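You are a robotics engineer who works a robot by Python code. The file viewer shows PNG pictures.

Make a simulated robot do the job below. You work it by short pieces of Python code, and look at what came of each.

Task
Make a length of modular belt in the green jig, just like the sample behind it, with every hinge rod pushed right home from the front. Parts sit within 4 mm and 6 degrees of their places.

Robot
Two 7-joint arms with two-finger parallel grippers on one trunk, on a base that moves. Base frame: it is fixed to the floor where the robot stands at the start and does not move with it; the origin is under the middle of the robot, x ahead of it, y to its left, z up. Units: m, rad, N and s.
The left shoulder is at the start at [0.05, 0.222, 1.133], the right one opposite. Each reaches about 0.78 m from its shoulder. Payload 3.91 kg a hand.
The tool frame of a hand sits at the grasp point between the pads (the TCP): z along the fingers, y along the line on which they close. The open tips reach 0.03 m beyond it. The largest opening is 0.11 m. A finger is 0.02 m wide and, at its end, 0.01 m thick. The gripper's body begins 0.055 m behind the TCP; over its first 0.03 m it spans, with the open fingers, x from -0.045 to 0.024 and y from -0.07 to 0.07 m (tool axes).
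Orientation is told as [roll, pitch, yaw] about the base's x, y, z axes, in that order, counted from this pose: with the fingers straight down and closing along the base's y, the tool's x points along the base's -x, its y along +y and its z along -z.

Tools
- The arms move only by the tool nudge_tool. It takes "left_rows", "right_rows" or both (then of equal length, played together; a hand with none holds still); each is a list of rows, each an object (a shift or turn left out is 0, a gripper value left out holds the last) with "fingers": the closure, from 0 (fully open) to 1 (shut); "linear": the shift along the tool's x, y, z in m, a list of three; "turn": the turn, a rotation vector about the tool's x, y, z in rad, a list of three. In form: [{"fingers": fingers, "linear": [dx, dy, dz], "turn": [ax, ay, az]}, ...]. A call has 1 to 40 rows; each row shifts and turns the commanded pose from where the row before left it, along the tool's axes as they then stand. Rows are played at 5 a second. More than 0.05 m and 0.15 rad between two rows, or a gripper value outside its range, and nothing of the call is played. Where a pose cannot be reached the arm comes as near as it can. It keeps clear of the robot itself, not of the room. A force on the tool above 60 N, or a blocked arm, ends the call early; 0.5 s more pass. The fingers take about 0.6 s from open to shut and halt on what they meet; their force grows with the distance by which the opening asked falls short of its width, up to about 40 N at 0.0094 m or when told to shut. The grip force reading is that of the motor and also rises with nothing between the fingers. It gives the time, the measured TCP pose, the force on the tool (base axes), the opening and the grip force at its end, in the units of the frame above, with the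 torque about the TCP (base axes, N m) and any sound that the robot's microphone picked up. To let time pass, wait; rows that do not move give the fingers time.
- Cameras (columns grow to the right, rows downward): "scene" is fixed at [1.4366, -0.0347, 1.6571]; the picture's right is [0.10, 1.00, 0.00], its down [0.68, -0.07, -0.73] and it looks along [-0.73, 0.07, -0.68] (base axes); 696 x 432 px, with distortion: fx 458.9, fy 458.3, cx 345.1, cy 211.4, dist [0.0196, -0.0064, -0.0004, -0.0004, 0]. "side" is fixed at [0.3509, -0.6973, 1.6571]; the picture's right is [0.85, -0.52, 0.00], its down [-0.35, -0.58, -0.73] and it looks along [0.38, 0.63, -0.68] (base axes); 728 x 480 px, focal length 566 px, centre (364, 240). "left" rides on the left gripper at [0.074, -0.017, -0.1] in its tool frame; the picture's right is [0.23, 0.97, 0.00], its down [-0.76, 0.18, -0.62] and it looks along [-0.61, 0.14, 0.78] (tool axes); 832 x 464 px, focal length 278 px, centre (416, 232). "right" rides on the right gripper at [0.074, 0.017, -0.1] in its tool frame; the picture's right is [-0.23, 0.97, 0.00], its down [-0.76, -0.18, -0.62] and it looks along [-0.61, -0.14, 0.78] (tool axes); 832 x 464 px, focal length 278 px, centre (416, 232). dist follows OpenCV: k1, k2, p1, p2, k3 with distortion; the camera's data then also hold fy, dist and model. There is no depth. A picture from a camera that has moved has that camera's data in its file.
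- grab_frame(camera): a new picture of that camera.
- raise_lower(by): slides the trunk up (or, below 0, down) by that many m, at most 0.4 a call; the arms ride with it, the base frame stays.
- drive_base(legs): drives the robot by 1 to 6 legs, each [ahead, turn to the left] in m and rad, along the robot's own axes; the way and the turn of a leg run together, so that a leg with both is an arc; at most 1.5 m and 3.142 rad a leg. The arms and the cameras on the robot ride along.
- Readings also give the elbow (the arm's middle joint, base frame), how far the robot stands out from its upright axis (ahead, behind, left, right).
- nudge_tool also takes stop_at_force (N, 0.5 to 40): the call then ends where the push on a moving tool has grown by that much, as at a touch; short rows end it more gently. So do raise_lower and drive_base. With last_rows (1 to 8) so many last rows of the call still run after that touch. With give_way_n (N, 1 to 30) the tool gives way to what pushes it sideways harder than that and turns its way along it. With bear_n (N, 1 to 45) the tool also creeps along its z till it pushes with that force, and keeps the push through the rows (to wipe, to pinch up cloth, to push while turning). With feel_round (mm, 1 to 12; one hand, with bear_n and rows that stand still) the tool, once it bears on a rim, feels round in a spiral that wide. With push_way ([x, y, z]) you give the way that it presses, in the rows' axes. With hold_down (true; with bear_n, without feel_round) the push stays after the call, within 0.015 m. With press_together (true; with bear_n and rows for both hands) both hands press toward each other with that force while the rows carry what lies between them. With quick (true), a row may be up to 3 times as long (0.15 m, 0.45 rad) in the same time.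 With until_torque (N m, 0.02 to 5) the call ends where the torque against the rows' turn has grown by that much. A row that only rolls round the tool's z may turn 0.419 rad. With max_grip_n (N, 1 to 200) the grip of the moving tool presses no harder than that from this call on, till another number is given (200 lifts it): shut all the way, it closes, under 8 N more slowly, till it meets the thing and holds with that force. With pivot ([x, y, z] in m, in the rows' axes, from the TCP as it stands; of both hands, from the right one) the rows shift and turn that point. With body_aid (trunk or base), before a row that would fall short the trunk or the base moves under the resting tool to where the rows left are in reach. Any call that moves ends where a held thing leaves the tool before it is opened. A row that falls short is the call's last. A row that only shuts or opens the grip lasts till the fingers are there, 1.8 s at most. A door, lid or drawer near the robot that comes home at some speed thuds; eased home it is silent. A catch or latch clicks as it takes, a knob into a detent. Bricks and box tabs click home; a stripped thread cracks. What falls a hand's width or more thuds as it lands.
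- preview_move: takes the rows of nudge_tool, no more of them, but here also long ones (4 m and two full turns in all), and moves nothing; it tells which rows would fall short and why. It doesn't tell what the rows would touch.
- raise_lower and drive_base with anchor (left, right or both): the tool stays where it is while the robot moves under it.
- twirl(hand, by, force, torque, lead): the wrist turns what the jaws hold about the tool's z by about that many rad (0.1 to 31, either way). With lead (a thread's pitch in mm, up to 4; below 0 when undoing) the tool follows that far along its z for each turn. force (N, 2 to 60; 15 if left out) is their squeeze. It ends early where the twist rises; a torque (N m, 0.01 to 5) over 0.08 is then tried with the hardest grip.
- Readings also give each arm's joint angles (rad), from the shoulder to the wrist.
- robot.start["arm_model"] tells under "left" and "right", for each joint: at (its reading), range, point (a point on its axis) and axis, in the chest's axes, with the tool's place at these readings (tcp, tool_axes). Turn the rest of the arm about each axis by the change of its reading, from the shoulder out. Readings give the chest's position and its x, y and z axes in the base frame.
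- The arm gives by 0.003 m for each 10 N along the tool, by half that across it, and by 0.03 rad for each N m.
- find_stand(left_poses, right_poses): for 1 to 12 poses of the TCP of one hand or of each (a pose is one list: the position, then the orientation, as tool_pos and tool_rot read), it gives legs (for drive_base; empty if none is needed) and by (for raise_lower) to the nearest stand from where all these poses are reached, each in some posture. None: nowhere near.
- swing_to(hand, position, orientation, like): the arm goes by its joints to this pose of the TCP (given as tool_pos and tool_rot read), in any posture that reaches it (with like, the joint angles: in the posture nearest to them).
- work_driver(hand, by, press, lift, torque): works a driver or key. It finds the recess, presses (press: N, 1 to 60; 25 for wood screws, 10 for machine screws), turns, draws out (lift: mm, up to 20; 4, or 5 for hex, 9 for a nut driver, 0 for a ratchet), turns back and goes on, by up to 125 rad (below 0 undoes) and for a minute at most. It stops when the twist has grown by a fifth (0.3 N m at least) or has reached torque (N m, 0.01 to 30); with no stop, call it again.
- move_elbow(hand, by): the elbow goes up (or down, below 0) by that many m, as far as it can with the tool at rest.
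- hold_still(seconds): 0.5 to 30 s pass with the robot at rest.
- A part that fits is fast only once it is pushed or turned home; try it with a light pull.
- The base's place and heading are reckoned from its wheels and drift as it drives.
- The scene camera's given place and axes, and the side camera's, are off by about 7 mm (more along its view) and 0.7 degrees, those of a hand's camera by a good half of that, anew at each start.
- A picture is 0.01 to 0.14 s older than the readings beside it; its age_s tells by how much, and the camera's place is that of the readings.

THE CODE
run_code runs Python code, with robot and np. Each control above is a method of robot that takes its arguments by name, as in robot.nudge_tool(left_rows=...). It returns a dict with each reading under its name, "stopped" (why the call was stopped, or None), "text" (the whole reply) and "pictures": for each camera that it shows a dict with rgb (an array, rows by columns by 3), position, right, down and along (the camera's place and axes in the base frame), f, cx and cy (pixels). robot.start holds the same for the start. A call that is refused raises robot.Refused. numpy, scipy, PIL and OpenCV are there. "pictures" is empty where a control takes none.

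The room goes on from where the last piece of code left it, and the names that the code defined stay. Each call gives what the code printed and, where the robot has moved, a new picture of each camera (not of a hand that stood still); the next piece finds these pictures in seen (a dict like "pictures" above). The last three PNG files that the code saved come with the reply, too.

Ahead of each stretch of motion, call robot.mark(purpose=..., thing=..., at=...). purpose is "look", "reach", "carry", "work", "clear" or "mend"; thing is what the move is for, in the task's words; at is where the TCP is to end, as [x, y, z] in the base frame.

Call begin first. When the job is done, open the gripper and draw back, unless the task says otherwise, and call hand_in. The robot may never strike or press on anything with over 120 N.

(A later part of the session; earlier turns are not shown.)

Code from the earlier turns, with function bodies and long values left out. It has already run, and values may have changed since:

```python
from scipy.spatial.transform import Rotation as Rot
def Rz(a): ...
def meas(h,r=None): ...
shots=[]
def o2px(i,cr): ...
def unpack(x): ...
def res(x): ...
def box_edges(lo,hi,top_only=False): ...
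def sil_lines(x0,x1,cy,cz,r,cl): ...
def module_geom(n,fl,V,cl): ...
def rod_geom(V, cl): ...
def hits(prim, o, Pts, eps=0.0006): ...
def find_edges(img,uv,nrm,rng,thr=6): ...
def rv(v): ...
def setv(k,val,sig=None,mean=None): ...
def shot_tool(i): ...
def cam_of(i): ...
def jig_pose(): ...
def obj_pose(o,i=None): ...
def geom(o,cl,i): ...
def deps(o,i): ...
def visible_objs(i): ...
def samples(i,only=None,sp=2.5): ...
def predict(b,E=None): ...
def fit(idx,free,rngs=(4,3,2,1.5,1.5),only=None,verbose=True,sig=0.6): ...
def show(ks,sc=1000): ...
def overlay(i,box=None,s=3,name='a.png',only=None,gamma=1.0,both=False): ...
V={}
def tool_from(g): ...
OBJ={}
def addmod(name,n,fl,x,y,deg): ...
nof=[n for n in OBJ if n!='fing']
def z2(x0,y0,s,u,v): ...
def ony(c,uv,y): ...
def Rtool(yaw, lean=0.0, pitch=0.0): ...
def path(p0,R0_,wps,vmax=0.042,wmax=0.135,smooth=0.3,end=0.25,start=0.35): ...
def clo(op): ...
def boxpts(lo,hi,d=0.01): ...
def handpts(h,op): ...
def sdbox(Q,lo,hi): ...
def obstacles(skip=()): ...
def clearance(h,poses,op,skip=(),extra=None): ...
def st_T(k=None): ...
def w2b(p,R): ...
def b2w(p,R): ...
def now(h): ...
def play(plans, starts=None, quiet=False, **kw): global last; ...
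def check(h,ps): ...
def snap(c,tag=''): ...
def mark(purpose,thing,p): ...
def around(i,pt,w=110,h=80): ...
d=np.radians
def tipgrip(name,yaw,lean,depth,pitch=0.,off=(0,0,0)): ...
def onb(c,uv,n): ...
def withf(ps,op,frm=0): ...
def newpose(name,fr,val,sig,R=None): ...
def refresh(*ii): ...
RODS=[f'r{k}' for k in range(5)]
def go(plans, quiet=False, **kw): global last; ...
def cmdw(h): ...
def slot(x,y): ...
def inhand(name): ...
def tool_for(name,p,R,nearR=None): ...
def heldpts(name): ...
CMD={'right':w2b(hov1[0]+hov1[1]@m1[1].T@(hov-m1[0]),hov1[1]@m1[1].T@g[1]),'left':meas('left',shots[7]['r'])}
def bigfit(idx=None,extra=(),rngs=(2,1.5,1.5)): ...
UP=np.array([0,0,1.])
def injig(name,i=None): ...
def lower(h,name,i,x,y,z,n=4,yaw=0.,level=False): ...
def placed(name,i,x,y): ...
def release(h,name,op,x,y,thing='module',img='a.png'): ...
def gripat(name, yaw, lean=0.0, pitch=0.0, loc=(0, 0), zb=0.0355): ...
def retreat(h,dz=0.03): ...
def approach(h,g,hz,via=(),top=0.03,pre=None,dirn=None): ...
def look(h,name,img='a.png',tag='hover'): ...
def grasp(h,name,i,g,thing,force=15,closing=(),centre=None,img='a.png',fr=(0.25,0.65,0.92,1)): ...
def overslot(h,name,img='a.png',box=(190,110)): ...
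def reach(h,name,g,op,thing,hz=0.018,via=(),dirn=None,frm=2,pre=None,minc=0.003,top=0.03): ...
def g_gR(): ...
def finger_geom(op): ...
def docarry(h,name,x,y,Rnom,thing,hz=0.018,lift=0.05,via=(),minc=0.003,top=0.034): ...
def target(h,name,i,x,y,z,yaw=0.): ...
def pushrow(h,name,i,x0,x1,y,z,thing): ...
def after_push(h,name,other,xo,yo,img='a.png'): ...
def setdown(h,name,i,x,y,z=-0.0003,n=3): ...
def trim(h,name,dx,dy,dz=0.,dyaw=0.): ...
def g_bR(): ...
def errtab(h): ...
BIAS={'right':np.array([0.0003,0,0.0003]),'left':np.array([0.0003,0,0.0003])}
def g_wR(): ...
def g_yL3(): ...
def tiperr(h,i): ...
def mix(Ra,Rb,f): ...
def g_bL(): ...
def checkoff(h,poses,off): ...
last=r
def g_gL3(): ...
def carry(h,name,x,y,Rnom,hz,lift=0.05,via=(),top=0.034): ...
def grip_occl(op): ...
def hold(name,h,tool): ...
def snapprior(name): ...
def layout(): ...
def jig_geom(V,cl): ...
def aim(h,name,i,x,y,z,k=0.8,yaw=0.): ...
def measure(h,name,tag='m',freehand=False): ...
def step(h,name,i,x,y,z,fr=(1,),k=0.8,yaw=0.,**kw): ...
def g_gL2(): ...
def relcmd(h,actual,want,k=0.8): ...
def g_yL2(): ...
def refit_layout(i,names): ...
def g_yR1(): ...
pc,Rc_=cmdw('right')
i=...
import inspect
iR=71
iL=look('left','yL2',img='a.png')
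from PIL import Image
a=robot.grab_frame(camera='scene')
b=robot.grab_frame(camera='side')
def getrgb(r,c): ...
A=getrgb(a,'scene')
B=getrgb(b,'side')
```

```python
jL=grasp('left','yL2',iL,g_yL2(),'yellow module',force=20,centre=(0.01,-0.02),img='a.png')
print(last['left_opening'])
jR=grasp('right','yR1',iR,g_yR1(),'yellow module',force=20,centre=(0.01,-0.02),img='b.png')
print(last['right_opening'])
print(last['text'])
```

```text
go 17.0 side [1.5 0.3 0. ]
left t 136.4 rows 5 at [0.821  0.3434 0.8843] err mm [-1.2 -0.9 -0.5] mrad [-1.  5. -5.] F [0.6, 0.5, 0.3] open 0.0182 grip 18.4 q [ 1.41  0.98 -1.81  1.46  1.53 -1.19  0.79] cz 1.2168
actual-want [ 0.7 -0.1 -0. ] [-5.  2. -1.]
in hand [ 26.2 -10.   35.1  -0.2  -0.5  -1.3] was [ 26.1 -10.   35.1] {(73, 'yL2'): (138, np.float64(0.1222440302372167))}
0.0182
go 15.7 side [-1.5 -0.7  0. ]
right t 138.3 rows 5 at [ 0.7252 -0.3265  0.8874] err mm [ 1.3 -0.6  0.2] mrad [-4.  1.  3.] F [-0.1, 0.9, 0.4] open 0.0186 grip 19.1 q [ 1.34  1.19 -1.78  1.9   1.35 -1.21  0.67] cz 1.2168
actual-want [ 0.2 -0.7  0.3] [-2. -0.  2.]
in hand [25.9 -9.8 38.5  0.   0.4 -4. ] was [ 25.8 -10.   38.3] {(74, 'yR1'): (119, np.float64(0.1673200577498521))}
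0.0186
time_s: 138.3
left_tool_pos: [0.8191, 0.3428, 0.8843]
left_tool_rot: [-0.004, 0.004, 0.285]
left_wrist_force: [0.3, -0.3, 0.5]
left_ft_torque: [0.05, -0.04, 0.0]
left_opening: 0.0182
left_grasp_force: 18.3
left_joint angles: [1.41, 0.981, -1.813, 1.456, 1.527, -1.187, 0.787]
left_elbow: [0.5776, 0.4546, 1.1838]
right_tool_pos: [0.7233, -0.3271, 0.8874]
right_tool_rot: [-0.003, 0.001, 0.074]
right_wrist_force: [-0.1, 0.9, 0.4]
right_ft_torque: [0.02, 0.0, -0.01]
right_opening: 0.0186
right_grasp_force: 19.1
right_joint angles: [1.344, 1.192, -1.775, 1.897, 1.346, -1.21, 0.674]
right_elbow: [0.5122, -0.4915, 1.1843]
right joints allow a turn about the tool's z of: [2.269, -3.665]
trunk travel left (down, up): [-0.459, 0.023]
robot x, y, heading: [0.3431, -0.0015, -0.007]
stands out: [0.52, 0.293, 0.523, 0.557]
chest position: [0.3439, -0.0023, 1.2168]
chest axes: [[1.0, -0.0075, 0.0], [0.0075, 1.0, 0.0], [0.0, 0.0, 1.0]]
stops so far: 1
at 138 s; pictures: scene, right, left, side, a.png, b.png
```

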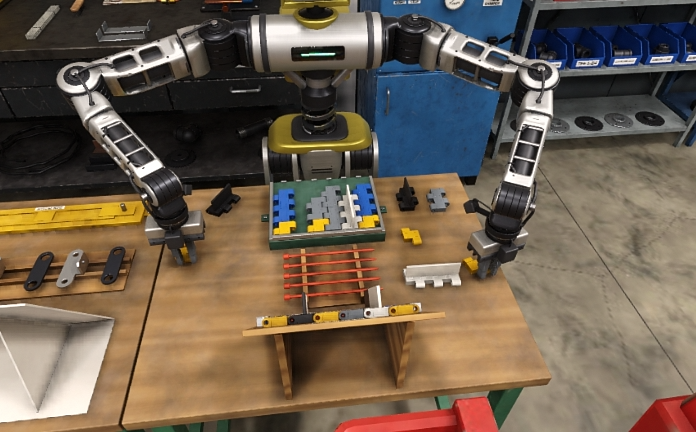

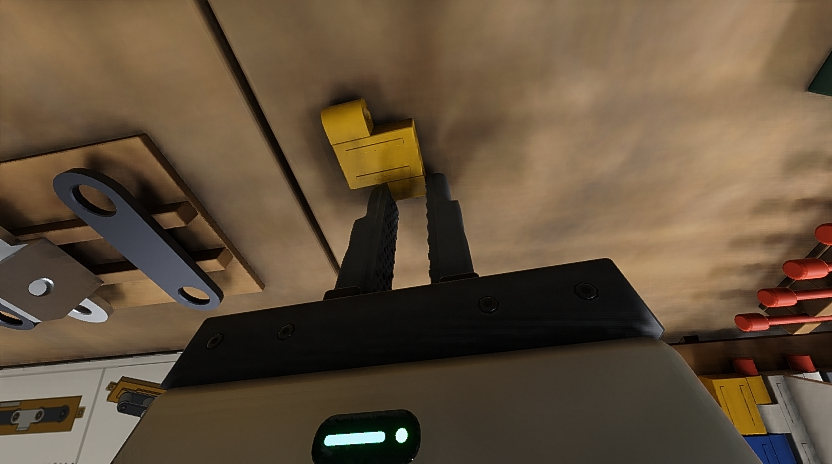

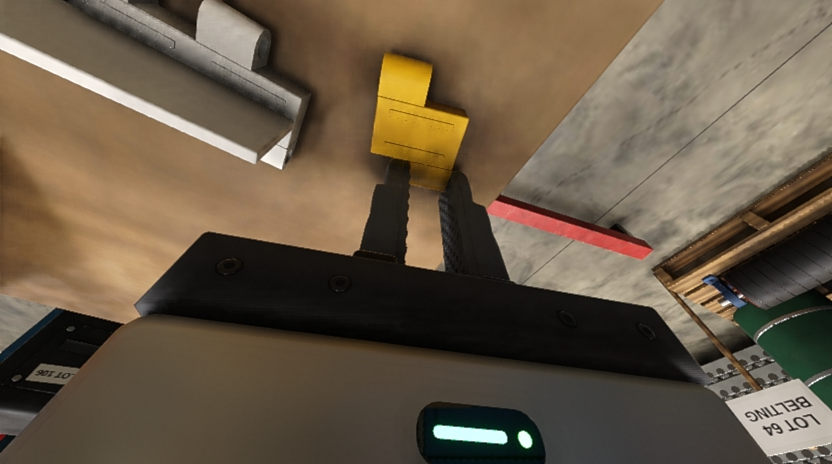

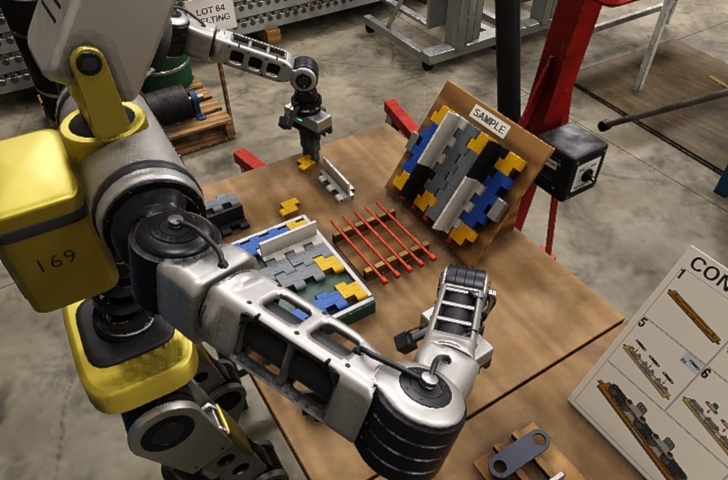

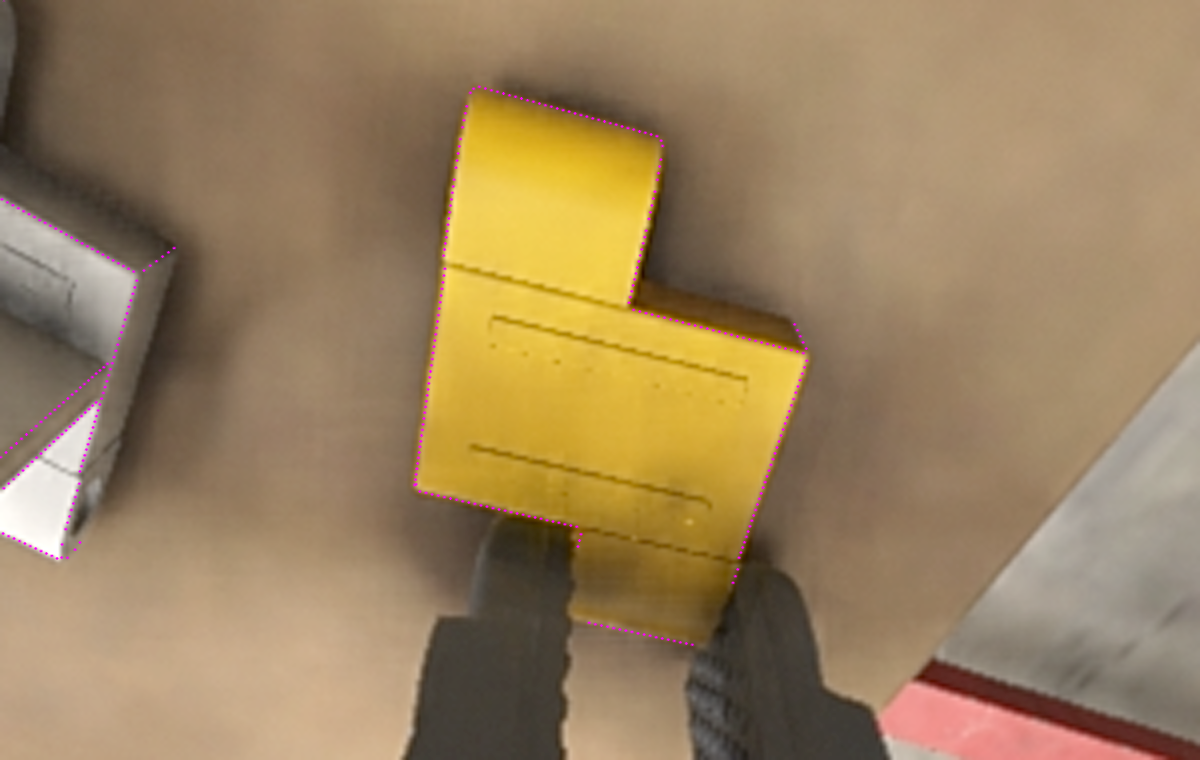

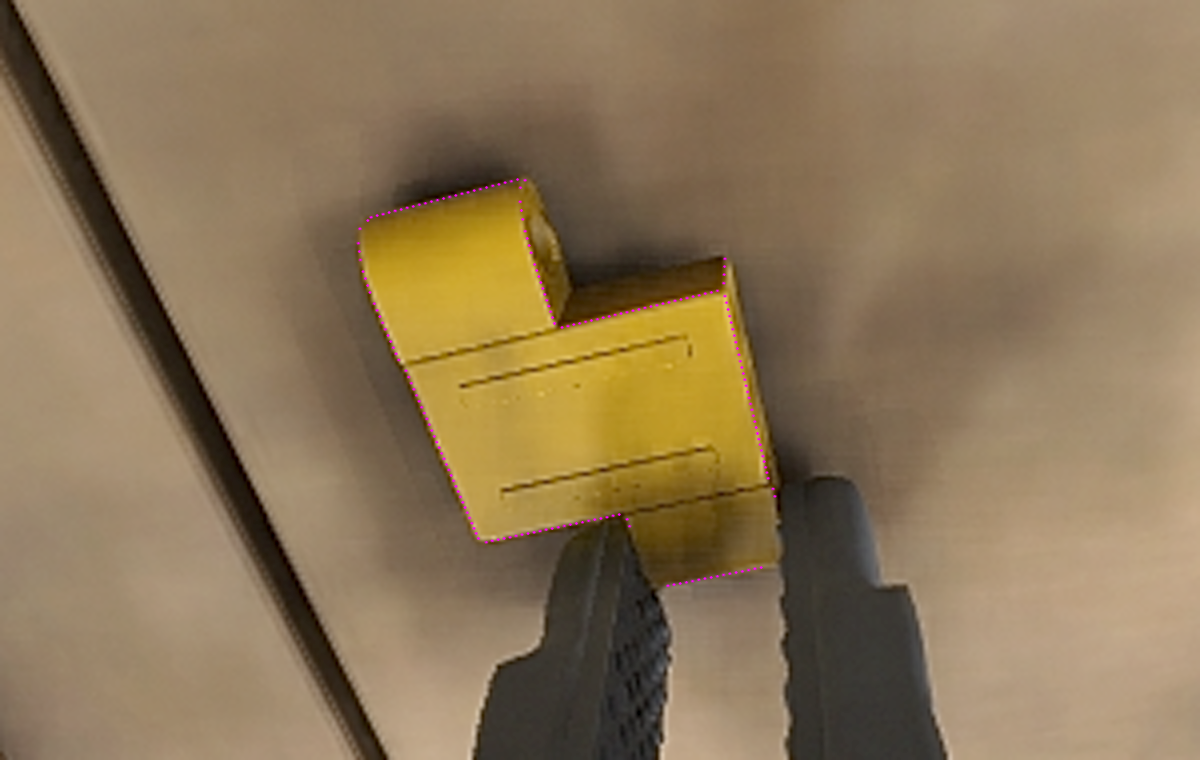

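```python
X0=0.0004
tL=tool_for('yL2',*slot(-0.08+X0,0.1),Rtool(d(-90))); tR=tool_for('yR1',*slot(-0.08+X0,-0.1),Rtool(d(90)))
print(tL,tR)
def g_wL(): return gripat('wL',V['wL_0'][2]-np.pi,loc=(0,0),zb=0.056)
for off in (-0.10,-0.115,-0.13):
    o=[off,0,0]
    print(off)
    print(' L', checkoff('left',[(np.array([0.70,0.28,0.975]),Rtool(d(-30))),(tL[0]+UP*0.06,tL[1]),tL,(tL[0]+UP*0.06,tL[1]),(g_wL()[0]+UP*0.04,g_wL()[1]),g_wL()],o))
    print(' R', checkoff('right',[(np.array([0.62,-0.28,0.975]),Rtool(d(30))),(tR[0]+UP*0.06,tR[1]),tR],o))
    for nm,(x,y) in {'wL':(-0.04,-0.06),'kL':(-0.06,0.06)}.items():
        p,R=slot(x,y); 
        print('  ',nm,checkoff('left',[(np.array([0.70,0.28,0.975]),Rtool(d(-30))),(p+UP*0.11,Rtool(0)),(p+UP*0.056,Rtool(0))],o))
    for nm,(x,y,psi) in {'yL1':(-0.09,0.045,90),'gL1':(-0.07,-0.045,-90)}.items():
        p,R=slot(x,y); 
        print('  ',nm,checkoff('left',[(np.array([0.70,0.28,0.975]),Rtool(d(psi/3))),(p+UP*0.11,Rtool(d(psi))),(p+UP*0.036,Rtool(d(psi)))],o))
```

```text
(array([0.5199, 0.0675, 0.9139]), array([[-0.0191,  0.9998, -0.0006],
       [ 0.9998,  0.0191,  0.0029],
       [ 0.0029, -0.0005, -1.    ]])) (array([ 0.5025, -0.0808,  0.9173]), array([[ 0.0218, -0.9998, -0.0004],
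       [-0.9998, -0.0218, -0.    ],
       [ 0.    ,  0.0004, -1.    ]]))
-0.1
 L every row is in reach
 R every row is in reach
   wL every row is in reach
   kL every row is in reach
   yL1 left hand would fall short: row 3 (row 3: the arm would meet the robot's body; short by 0.045 m and 0.0 rad; another posture of the arm reaches the last pose; with body_aid the robot looks for a place from which the rows are in reach)
   gL1 every row is in reach
-0.115
 L every row is in reach
 R every row is in reach
   wL every row is in reach
   kL every row is in reach
   yL1 left hand would fall short: row 3 (row 3: joint 3, 7 at its end (1 is at the shoulder); short by 0.035 m and 0.0 rad; another posture of the arm reaches the last pose; with body_aid the robot looks for a place from which the rows are in reach)
   gL1 every row is in reach
-0.13
 L every row is in reach
 R every row is in reach
   wL every row is in reach
   kL every row is in reach
   yL1 left hand would fall short: row 3 (row 3: joint 3, 7 at its end (1 is at the shoulder); short by 0.036 m and 0.0 rad; another posture of the arm reaches the last pose; with body_aid the robot looks for a place from which the rows are in reach)
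   gL1 every row is in reach
at 138 s; pictures: scene, side
```

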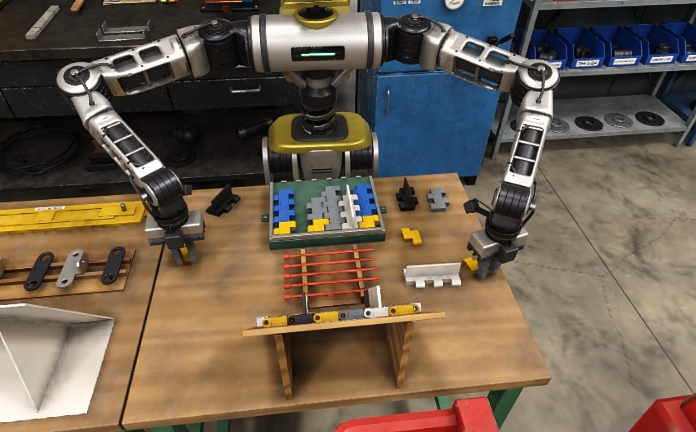

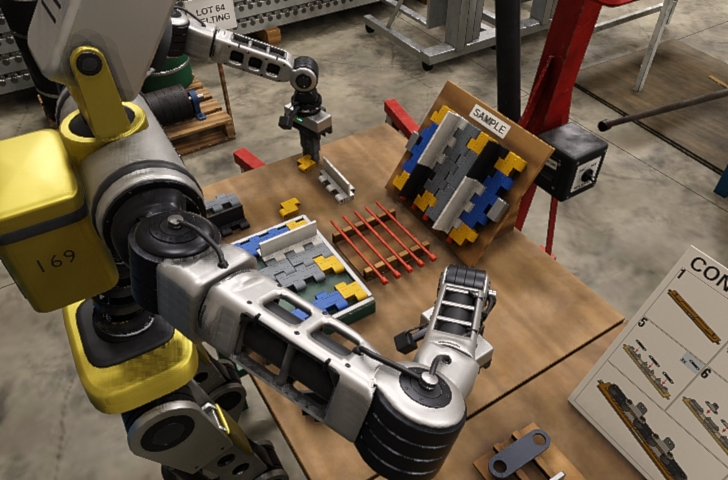

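```python
pl,Rl=cmdw('left'); pr,Rr=cmdw('right')
psL=path(pl,Rl,[(pl+UP*0.012,Rl),(pl+UP*0.06,mix(Rl,Rtool(d(-20)),0.3)),(np.array([0.785,0.285,0.985]),Rtool(d(-20)))],smooth=0.22,end=0.35,start=0.25)
psR=path(pr,Rr,[(pr+UP*0.012,Rr),(pr+UP*0.06,mix(Rr,Rtool(d(35)),0.3)),(np.array([0.70,-0.29,0.985]),Rtool(d(35)))],smooth=0.22,end=0.35,start=0.25)
while len(psL)<len(psR): psL.append(list(psL[-1]))
while len(psR)<len(psL): psR.append(list(psR[-1]))
print(len(psL),clearance('left',psL[1:],0.018,extra=heldpts('yL2')),clearance('right',psR[1:],0.018,extra=heldpts('yR1')),check('left',psL),check('right',psR))
mark('carry','yellow modules',psL[-1][0])
go({'left':psL,'right':psR})
mark('carry','yellow modules',psL[-1][0]-np.array([0.115,0,0]))
last=robot.drive_base(legs=[[-0.115,0.007]])
print(last['text'])
print(CMD, V['st2'], V['st1'] if 'st1' in V else None)
```

```text
8 [('fingers', 0.0347, 'bench', 0), ('body', 0.0701, 'wL', 0), ('held', 0.0295, 'bench', 0)] [('fingers', 0.0398, 'bench', 0), ('body', 0.1031, 'sign', 0), ('held', 0.0313, 'bench', 0)] every row is in reach every row is in reach
left t 140.4 rows 8 at [0.7843 0.2849 0.9845] err mm [-0.7 -0.1 -0.5] mrad [ 1. -1. -2.] F [-0.6, -0.2, -1.5] open 0.0182 grip 18.2 q [ 1.6   1.05 -1.75  1.81  1.55 -1.42  0.42] cz 1.2167
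right t 140.4 rows 8 at [ 0.7014 -0.2897  0.9859] err mm [1.4 0.3 0.9] mrad [ 3.  1. -2.] F [0.0, 0.3, -0.1] open 0.0185 grip 18.6 q [ 1.51  1.24 -1.65  2.14  1.48 -1.46  0.29] cz 1.2167
time_s: 141.9
left_tool_pos: [0.665, 0.2879, 0.9838]
left_tool_rot: [0.0, 0.002, -0.344]
left_wrist_force: [-0.5, -0.2, -0.3]
left_ft_torque: [0.01, 0.01, 0.02]
left_opening: 0.0182
left_grasp_force: 18.4
left_joint angles: [1.6, 1.049, -1.752, 1.808, 1.55, -1.419, 0.417]
left_elbow: [0.4457, 0.4668, 1.2198]
right_tool_pos: [0.5874, -0.2874, 0.9862]
right_tool_rot: [-0.001, 0.0, 0.615]
right_wrist_force: [0.0, 0.1, 0.3]
right_ft_torque: [0.0, -0.05, 0.01]
right_opening: 0.0185
right_grasp_force: 19.0
right_joint angles: [1.504, 1.244, -1.649, 2.142, 1.477, -1.464, 0.286]
right_elbow: [0.3938, -0.5006, 1.208]
trunk travel left (down, up): [-0.459, 0.023]
robot x, y, heading: [0.2326, -0.0015, -0.003]
stands out: [0.484, 0.293, 0.536, 0.561]
chest position: [0.2298, -0.0006, 1.2167]
chest axes: [[1.0, -0.0014, 0.0003], [0.0014, 1.0, 0.0], [-0.0003, 0.0, 1.0]]
stops so far: 1
{'right': (array([ 0.6981, -0.2906,  0.985 ]), array([[-0.8192, -0.5735, -0.    ],
       [-0.5735,  0.8192, -0.    ],
       [ 0.    , -0.    , -1.    ]])), 'left': (array([0.7831, 0.2844, 0.985 ]), array([[-0.9397,  0.3421, -0.    ],
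       [ 0.3421,  0.9397, -0.    ],
       [-0.    , -0.    , -1.    ]]))} [0.0019 0.0006 0.    ] [-0. -0. -0.]
at 142 s; pictures: scene, right, left, side
```

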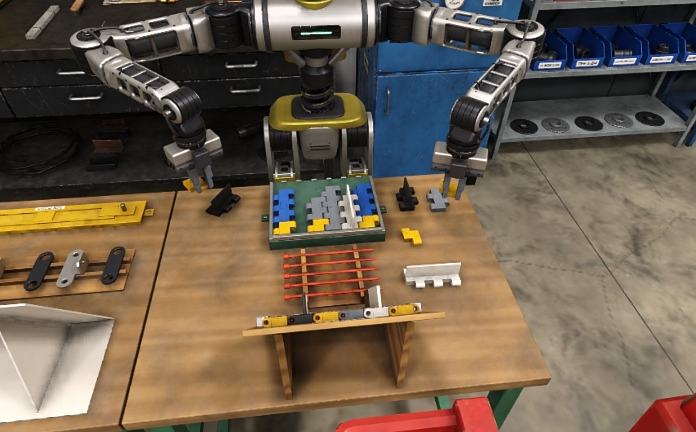

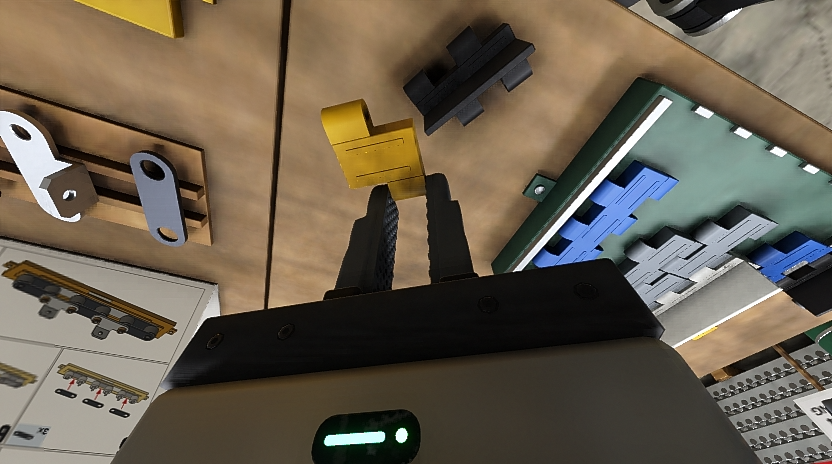

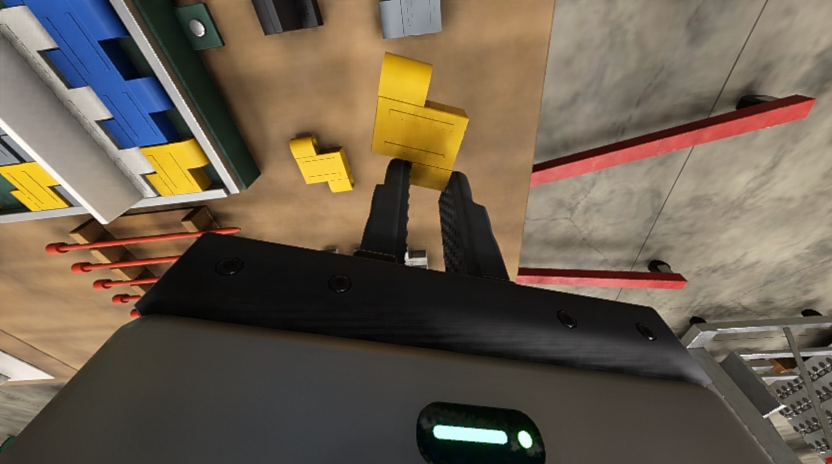

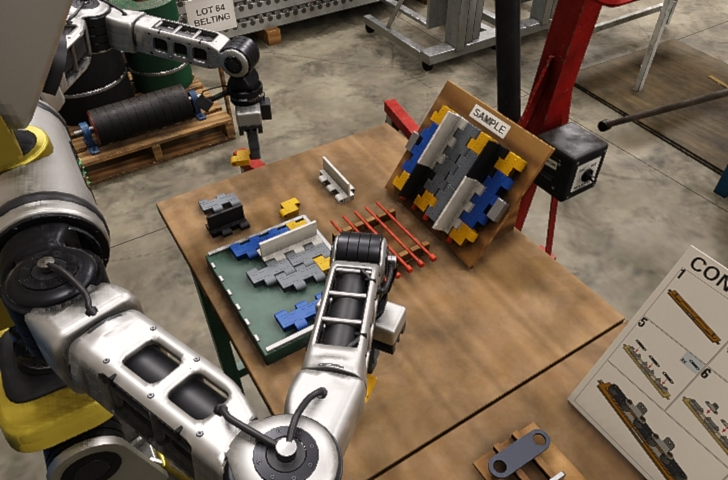

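```python
r=robot.grab_frame(camera='left'); print({k:v for k,v in r.items() if k not in('pictures','text')}); print(r['text'][:1500])
stand=3; setv('st3',V['st2'].copy(),[0.003,0.003,0.005])
i1=snap('left','stand3'); i2=snap('right','stand3')
for i_ in (i1,i2): shots[i_]['skip']=list(RODS)
print({k:v for k,v in shots[i1].items() if k not in('rgb','objs','img','g','gray')}.keys())
fit([i1,i2],['st3',f's{i1}',f's{i2}'],rngs=(8,5,3,2,1.5),only=nof)
print(V['st3'],V[f's{i1}'],V[f's{i2}'])
overlay(i1,None,2,'a.png',gamma=0.8); overlay(i2,None,2,'b.png',gamma=0.8)
```

```text
{'stopped': None, 'taken': ''}
taken
dict_keys(['position', 'right', 'down', 'along', 'f', 'cx', 'cy', 'age_s', 'name', 'tag', 'stand', 'r', 'tool', 'skip'])
n 1893 median |r| 0.21 px
[ 0.0012  0.0005 -0.0006] [-0.0002 -0.0007  0.0009  0.0002 -0.0003  0.0008] [ 0.0003 -0.0009 -0.0003 -0.0002  0.0003 -0.0002]
at 142 s; pictures: a.png, b.png
```

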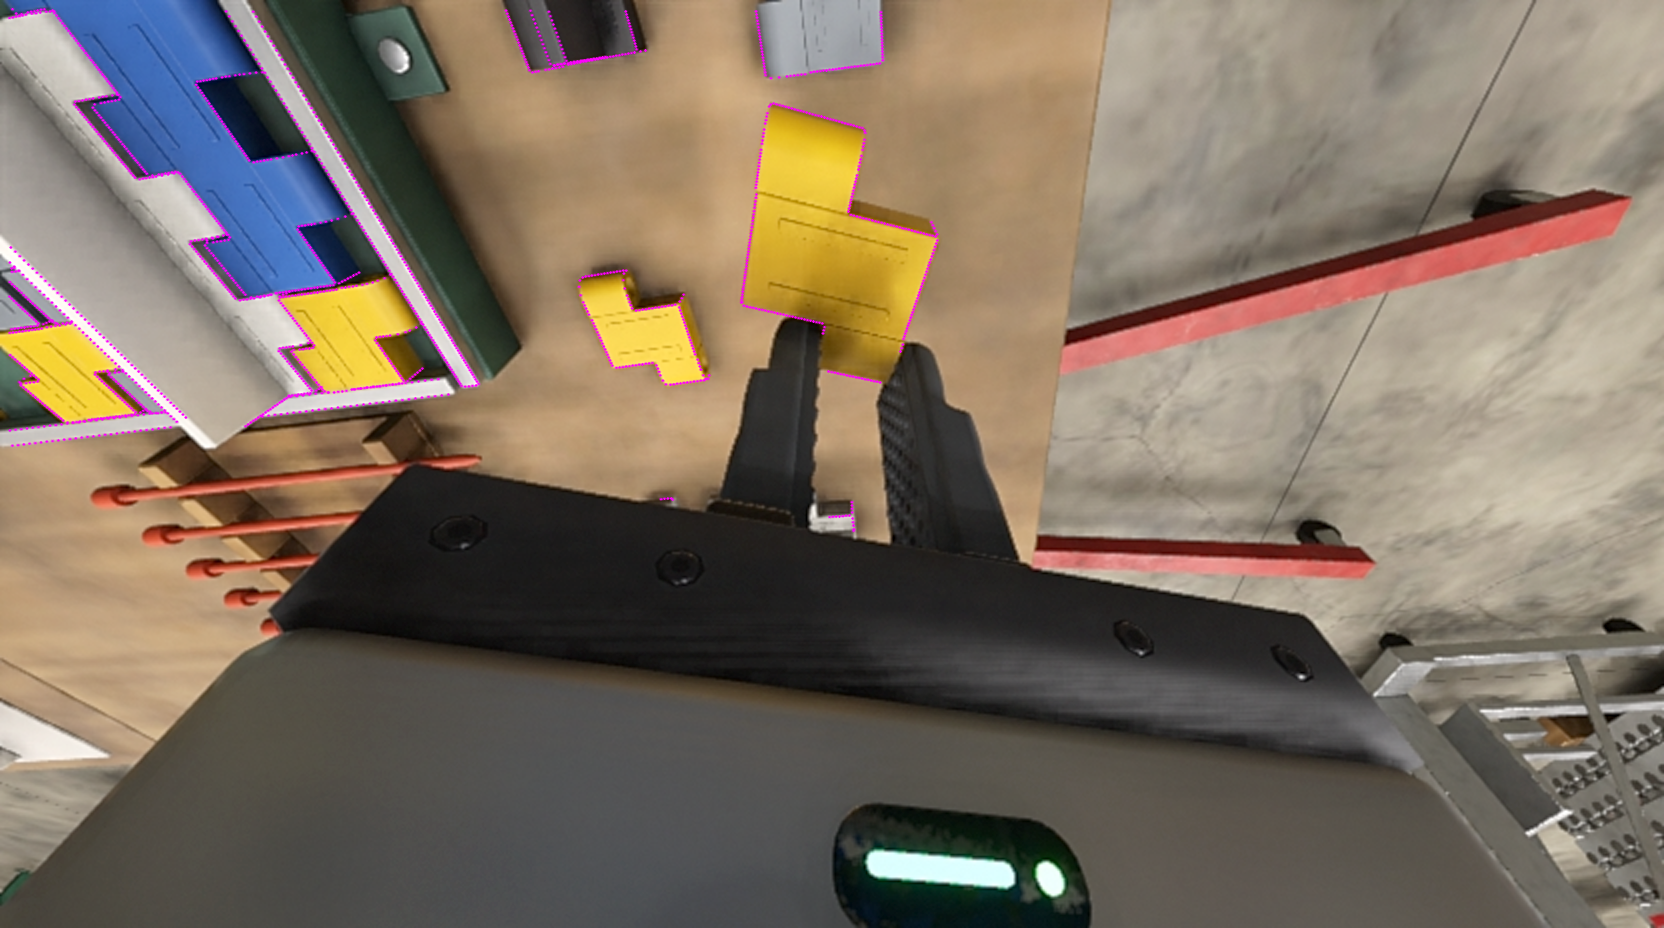

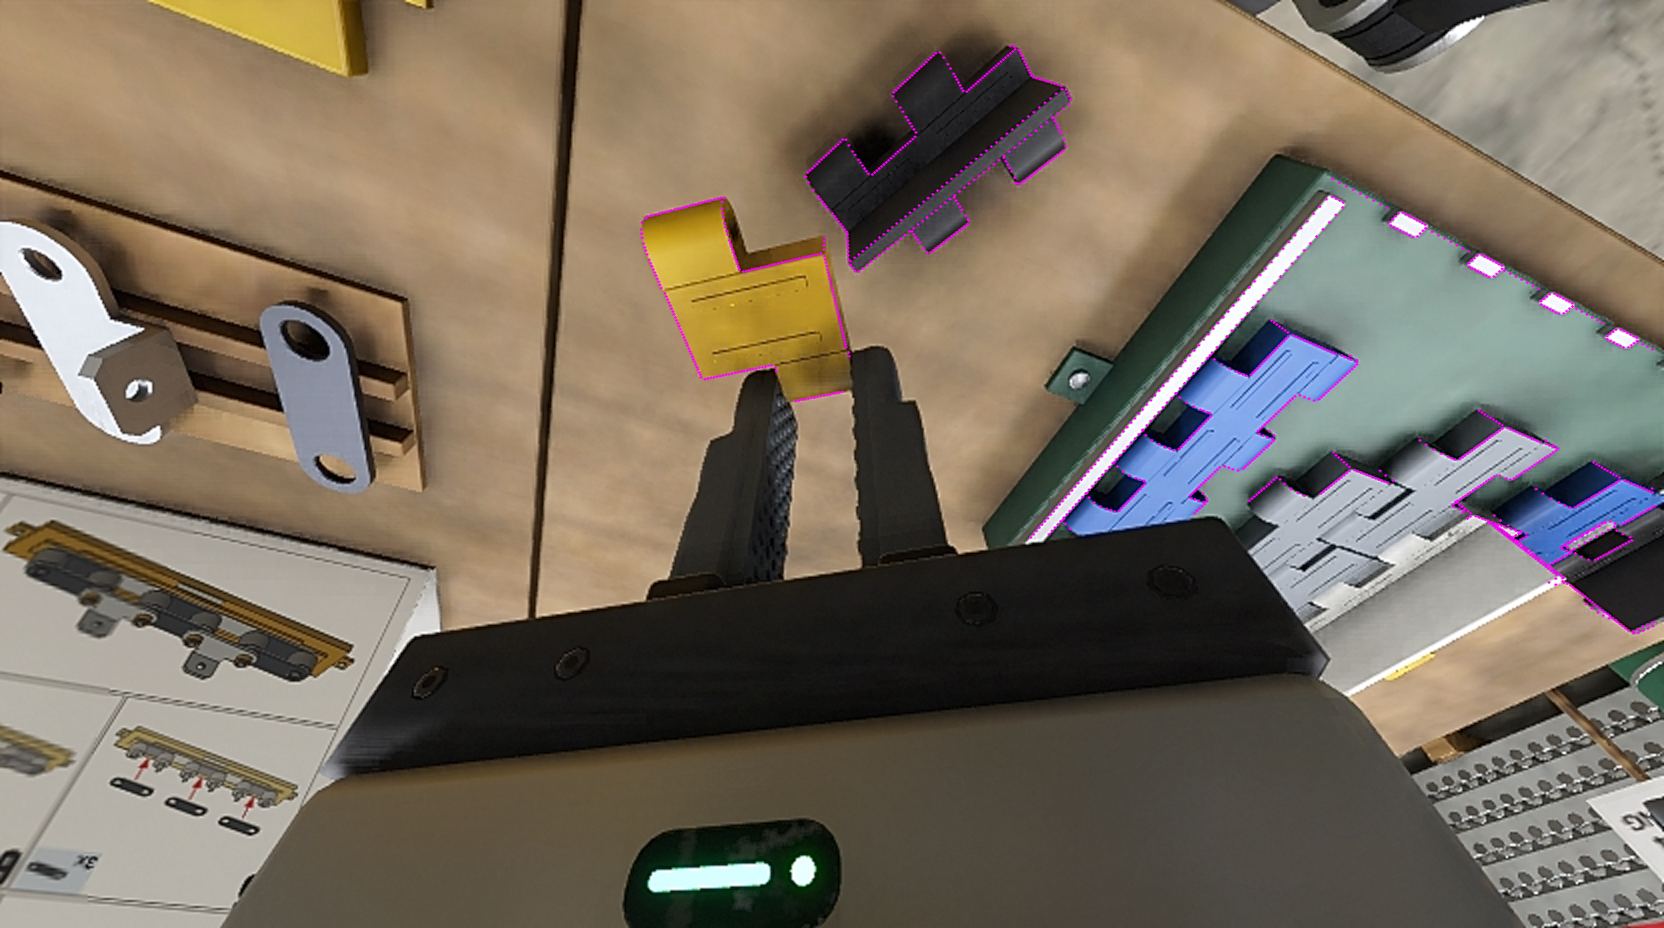

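```python
print(shots[i1]['tool'][0],meas('left')[0],shots[i2]['tool'][0],meas('right')[0])
c0=np.array([0.3439,-0.0023,1.2167]); Rc0=Rz(-0.0075); c1=np.array(last['chest position']); Rc1=np.array(last['chest axes']).T
for h,i_ in (('left',i1),('right',i2)):
    p,R=CMD[h]; pn=c1+Rc1@Rc0.T@(p-c0); Rn=Rc1@Rc0.T@R
    print(h,pn,shots[i_]['tool'][0]-pn,Rot.from_matrix(shots[i_]['tool'][1]@Rn.T).as_rotvec())
print(now('left')[0],BIAS)
```

```text
[0.6653 0.2879 0.9841] [0.665  0.2879 0.9838] [ 0.5866 -0.2871  0.9862] [ 0.5874 -0.2874  0.9862]
left [0.6673 0.2888 0.9851] [-0.0021 -0.0009 -0.001 ] [ 0.0022  0.003  -0.0012]
right [ 0.5858 -0.2867  0.9851] [ 0.0008 -0.0004  0.0011] [-0.0003 -0.0003 -0.0023]
[0.6663 0.2883 0.9838] {'right': array([0.0004, 0.    , 0.0003]), 'left': array([-0.0012,  0.0005, -0.0012])}
at 142 s; pictures: none, as the robot has not moved
```

```python
for h,i_,e in (('left',i1,np.array([-1.0,-0.1,-0.8])*1e-3),('right',i2,np.array([1.0,0,0.9])*1e-3)):
    p,R=CMD[h]; CMD[h]=(shots[i_]['tool'][0]-e,Rc1@Rc0.T@R)
def docarry2(h,name,x,y,Rnom,thing,hz=0.016,via=(),minc=0.003,top=0.034,dry=False):
    p,R=slot(x,y); tp,tR=tool_for(name,p+UP*hz,R,Rnom); pc,Rc_=cmdw(h); tp=tp-BIAS[h]
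    w=list(via)+[(tp+UP*top,tR),(tp+UP*0.018,tR)]
    ps=path(pc,Rc_,w,smooth=0.22,end=0.35,start=0.25)+[[tp+UP*z,tR,None] for z in(0.009,0.003,0)]
    c_=clearance(h,ps,last[h+'_opening'],extra=heldpts(name)); t=check(h,ps); print(len(ps),c_,t)
    assert min(x_[1] for x_ in c_)>minc and t.startswith('every')
    if dry: return ps
    mark('carry',thing,ps[-1][0]-UP*hz); go({h:ps})
    return overslot(h,name)
i=docarry2('left','yL2',-0.08+X0,0.1,Rtool(d(-90)),'yellow module',via=[(np.array([0.545,0.13,0.985]),Rtool(d(-80)))])
```

```text
16 [('fingers', 0.0094, 'bL', 15), ('body', 0.057, 'wR', 15), ('held', 0.0039, 'bL', 15)] every row is in reach
left t 145.4 rows 16 at [0.52   0.0677 0.9295] err mm [-1.1  0.7 -1.6] mrad [-3.  2.  2.] F [-0.6, 1.0, -0.3] open 0.0182 grip 17.9 q [ 1.46  0.5  -1.84  2.2   1.31 -1.37  0.19] cz 1.2162
shot 77 corr [-0.4  0.4 -0.5 -0.6 -0.6 -0.2] slip [ 0.2  0.  -0.1  1.2  0.2  2. ] 
  in jig [-80.35 100.24  15.98] [-0.7  2.9  2.4] {'yL1': (20, 0.18), 'yL2': (141, 0.12), 'yL3': (124, 0.17), 'gL2': (30, 0.13), 'gL3': (31, 0.22), 'bL': (288, 0.15), 'wR': (212, 0.25), 'jig': (252, 0.22)}
at 145 s; pictures: scene, left, side, a.png
```

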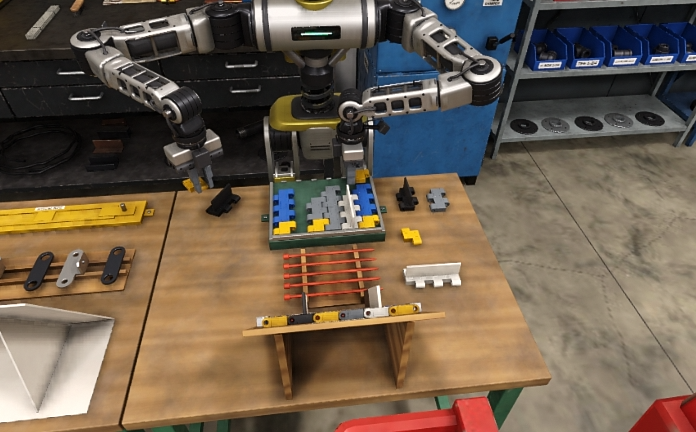

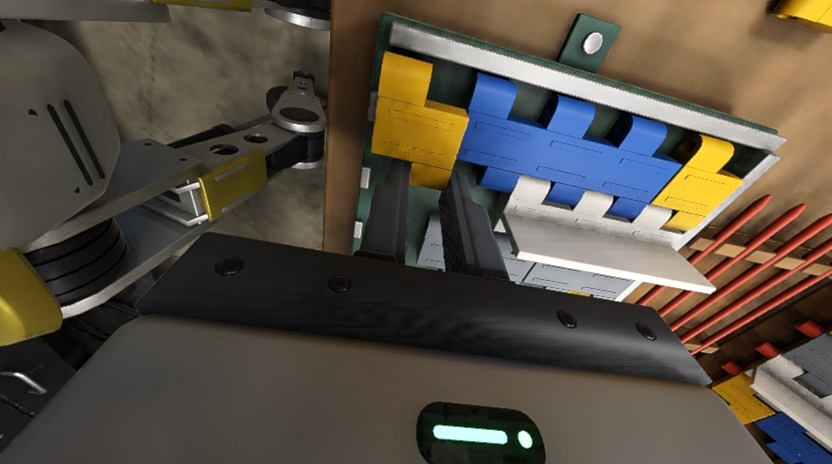

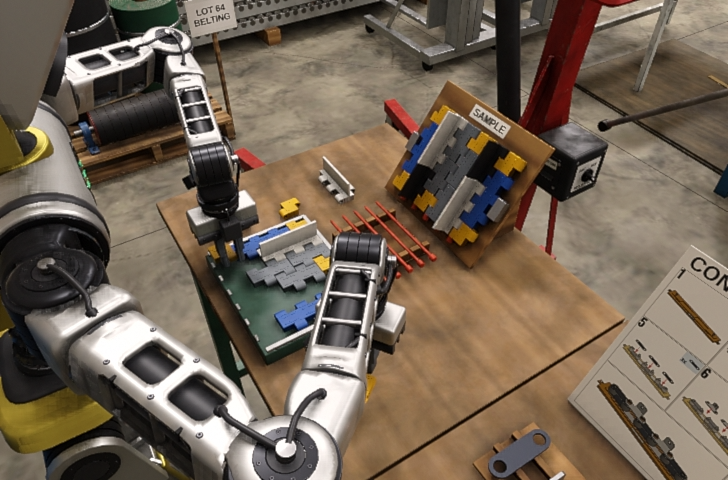

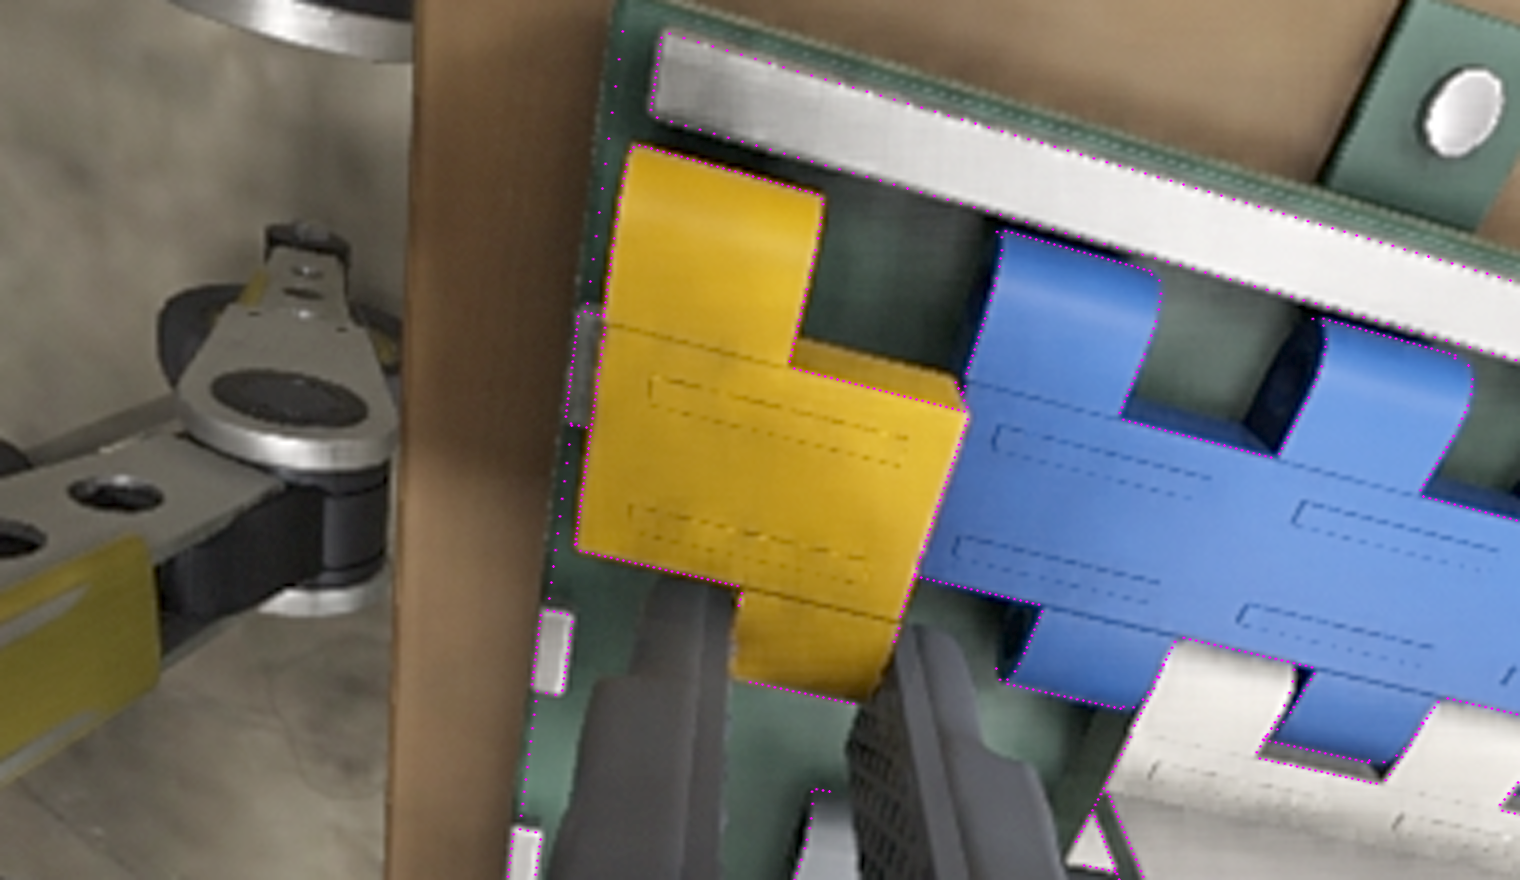

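```python
j=step('left','yL2',i,-0.0798,0.1001,0.0004,fr=(0.1,0.3,0.55,0.8,1),stop_at_force=4)
print(last['stopped']); overlay(j,around(j,obj_pose(OBJ['yL2'],j)[0],150,95),5,'a.png',gamma=0.7)
```

```text
left t 146.8 rows 5 at [0.5193 0.0663 0.9154] err mm [-2.  -0.5 -0.1] mrad [-2.  5.  2.] F [-0.1, 1.1, -0.4] open 0.0182 grip 18.3 q [ 1.44  0.49 -1.86  2.18  1.26 -1.35  0.19] cz 1.2162
shot 78 yL2 at [-79.2   99.45   1.35] [-0.3  3.   1.9] tiperr [-1.1 -0.1 -0.4] {'yL1': (8, 0.38), 'yL2': (141, 0.14), 'yL3': (137, 0.19), 'gL2': (13, 0.14), 'gL3': (4, 0.17), 'bL': (333, 0.17), 'wR': (228, 0.26), 'jig': (270, 0.26)} 
None
at 147 s; pictures: scene, left, side, a.png
```

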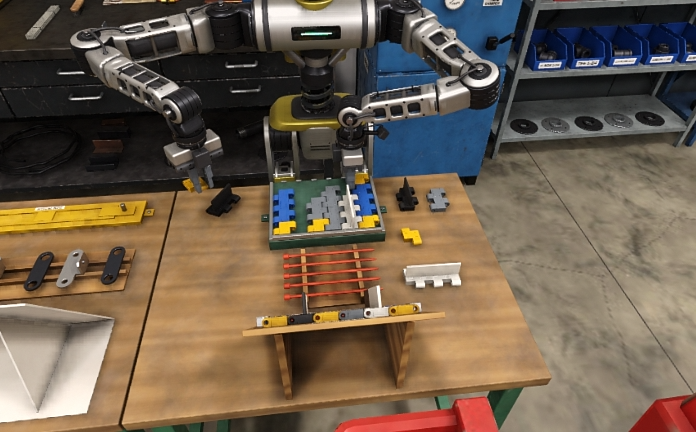

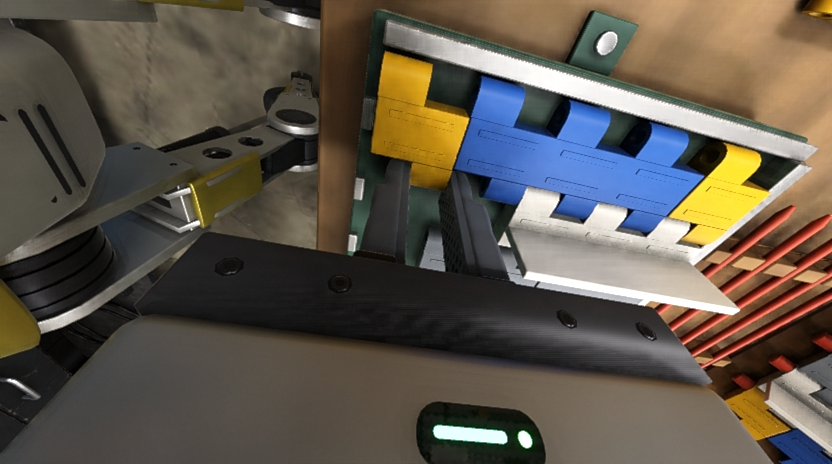

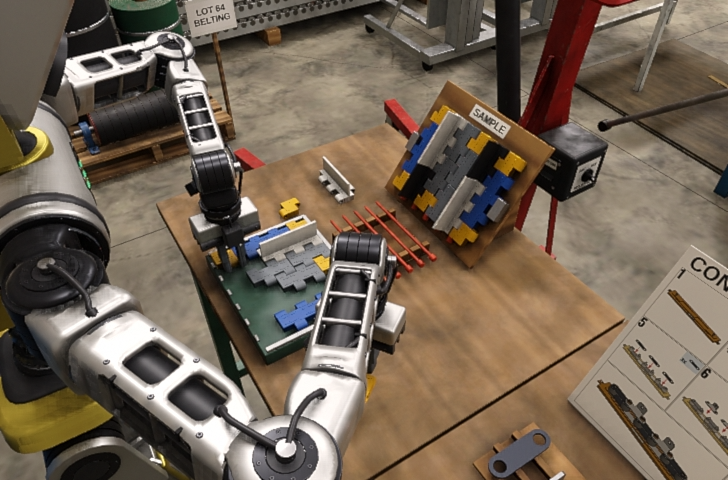

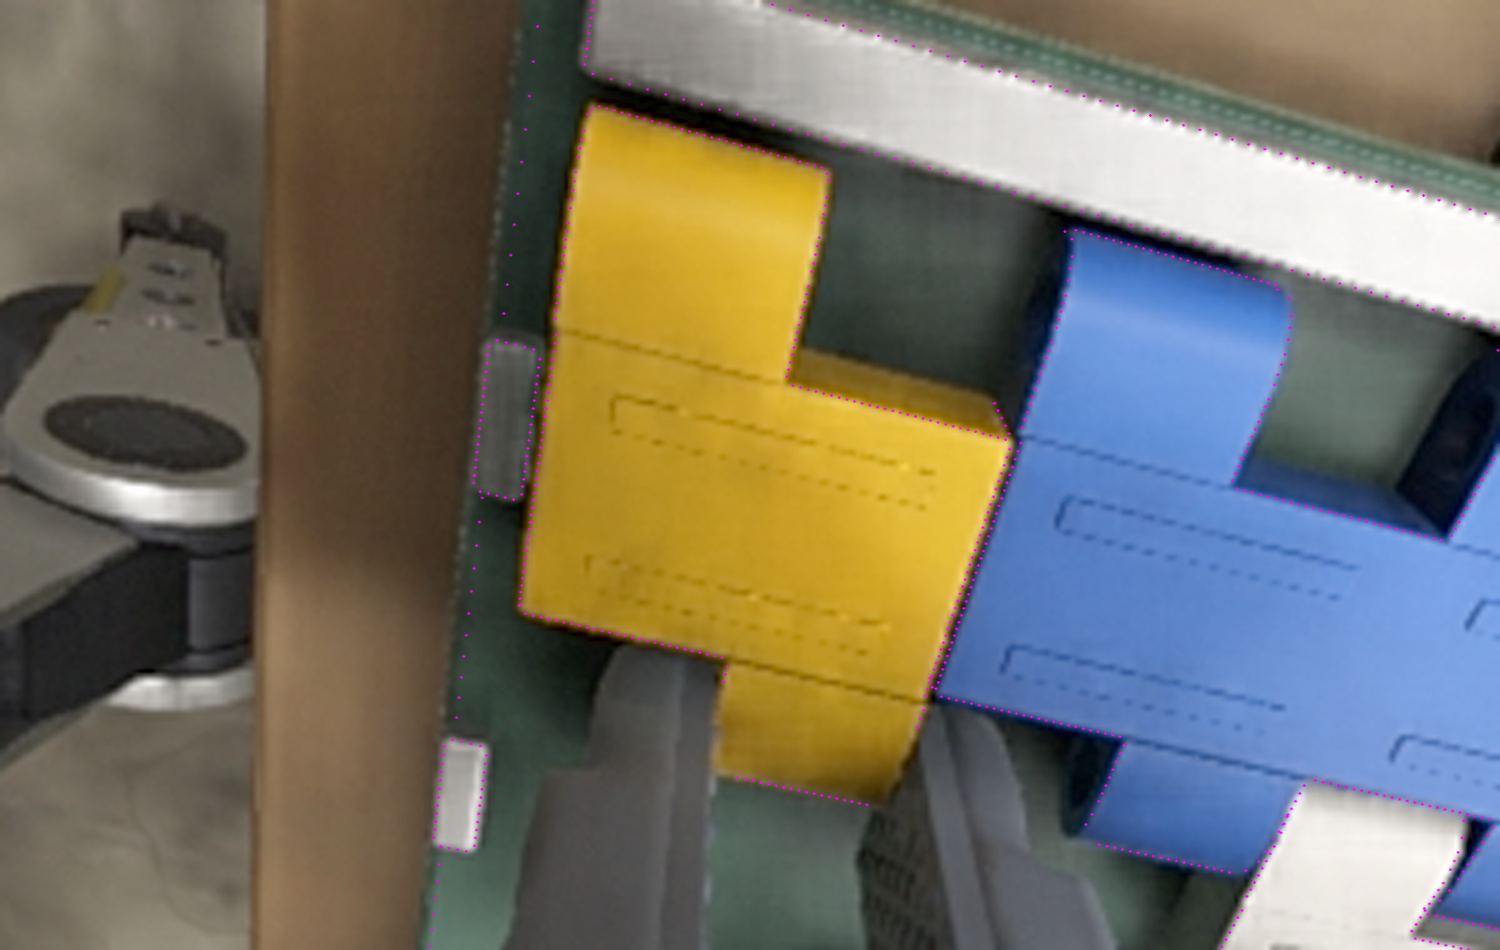

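```python
j=trim('left','yL2',-0.0003,0.0006,-0.001)
l,e=injig('yL2',j)
if abs(l[1]-0.1001)<0.0005 and l[2]<0.0009:
    i=release('left','yL2',0.026,l[0],l[1],'yellow module')
```

```text
left t 147.2 rows 1 at [0.5207 0.068  0.9123] err mm [-0.3  0.6 -2.2] mrad [-0.  5.  2.] F [0.8, -0.1, 0.0] open 0.0182 grip 18.5 q [ 1.43  0.49 -1.87  2.18  1.26 -1.35  0.19] cz 1.2163
shot 79 now at [-79.38  99.4    0.33] [0.9 3.4 1.7]
at 147 s; pictures: scene, side
```

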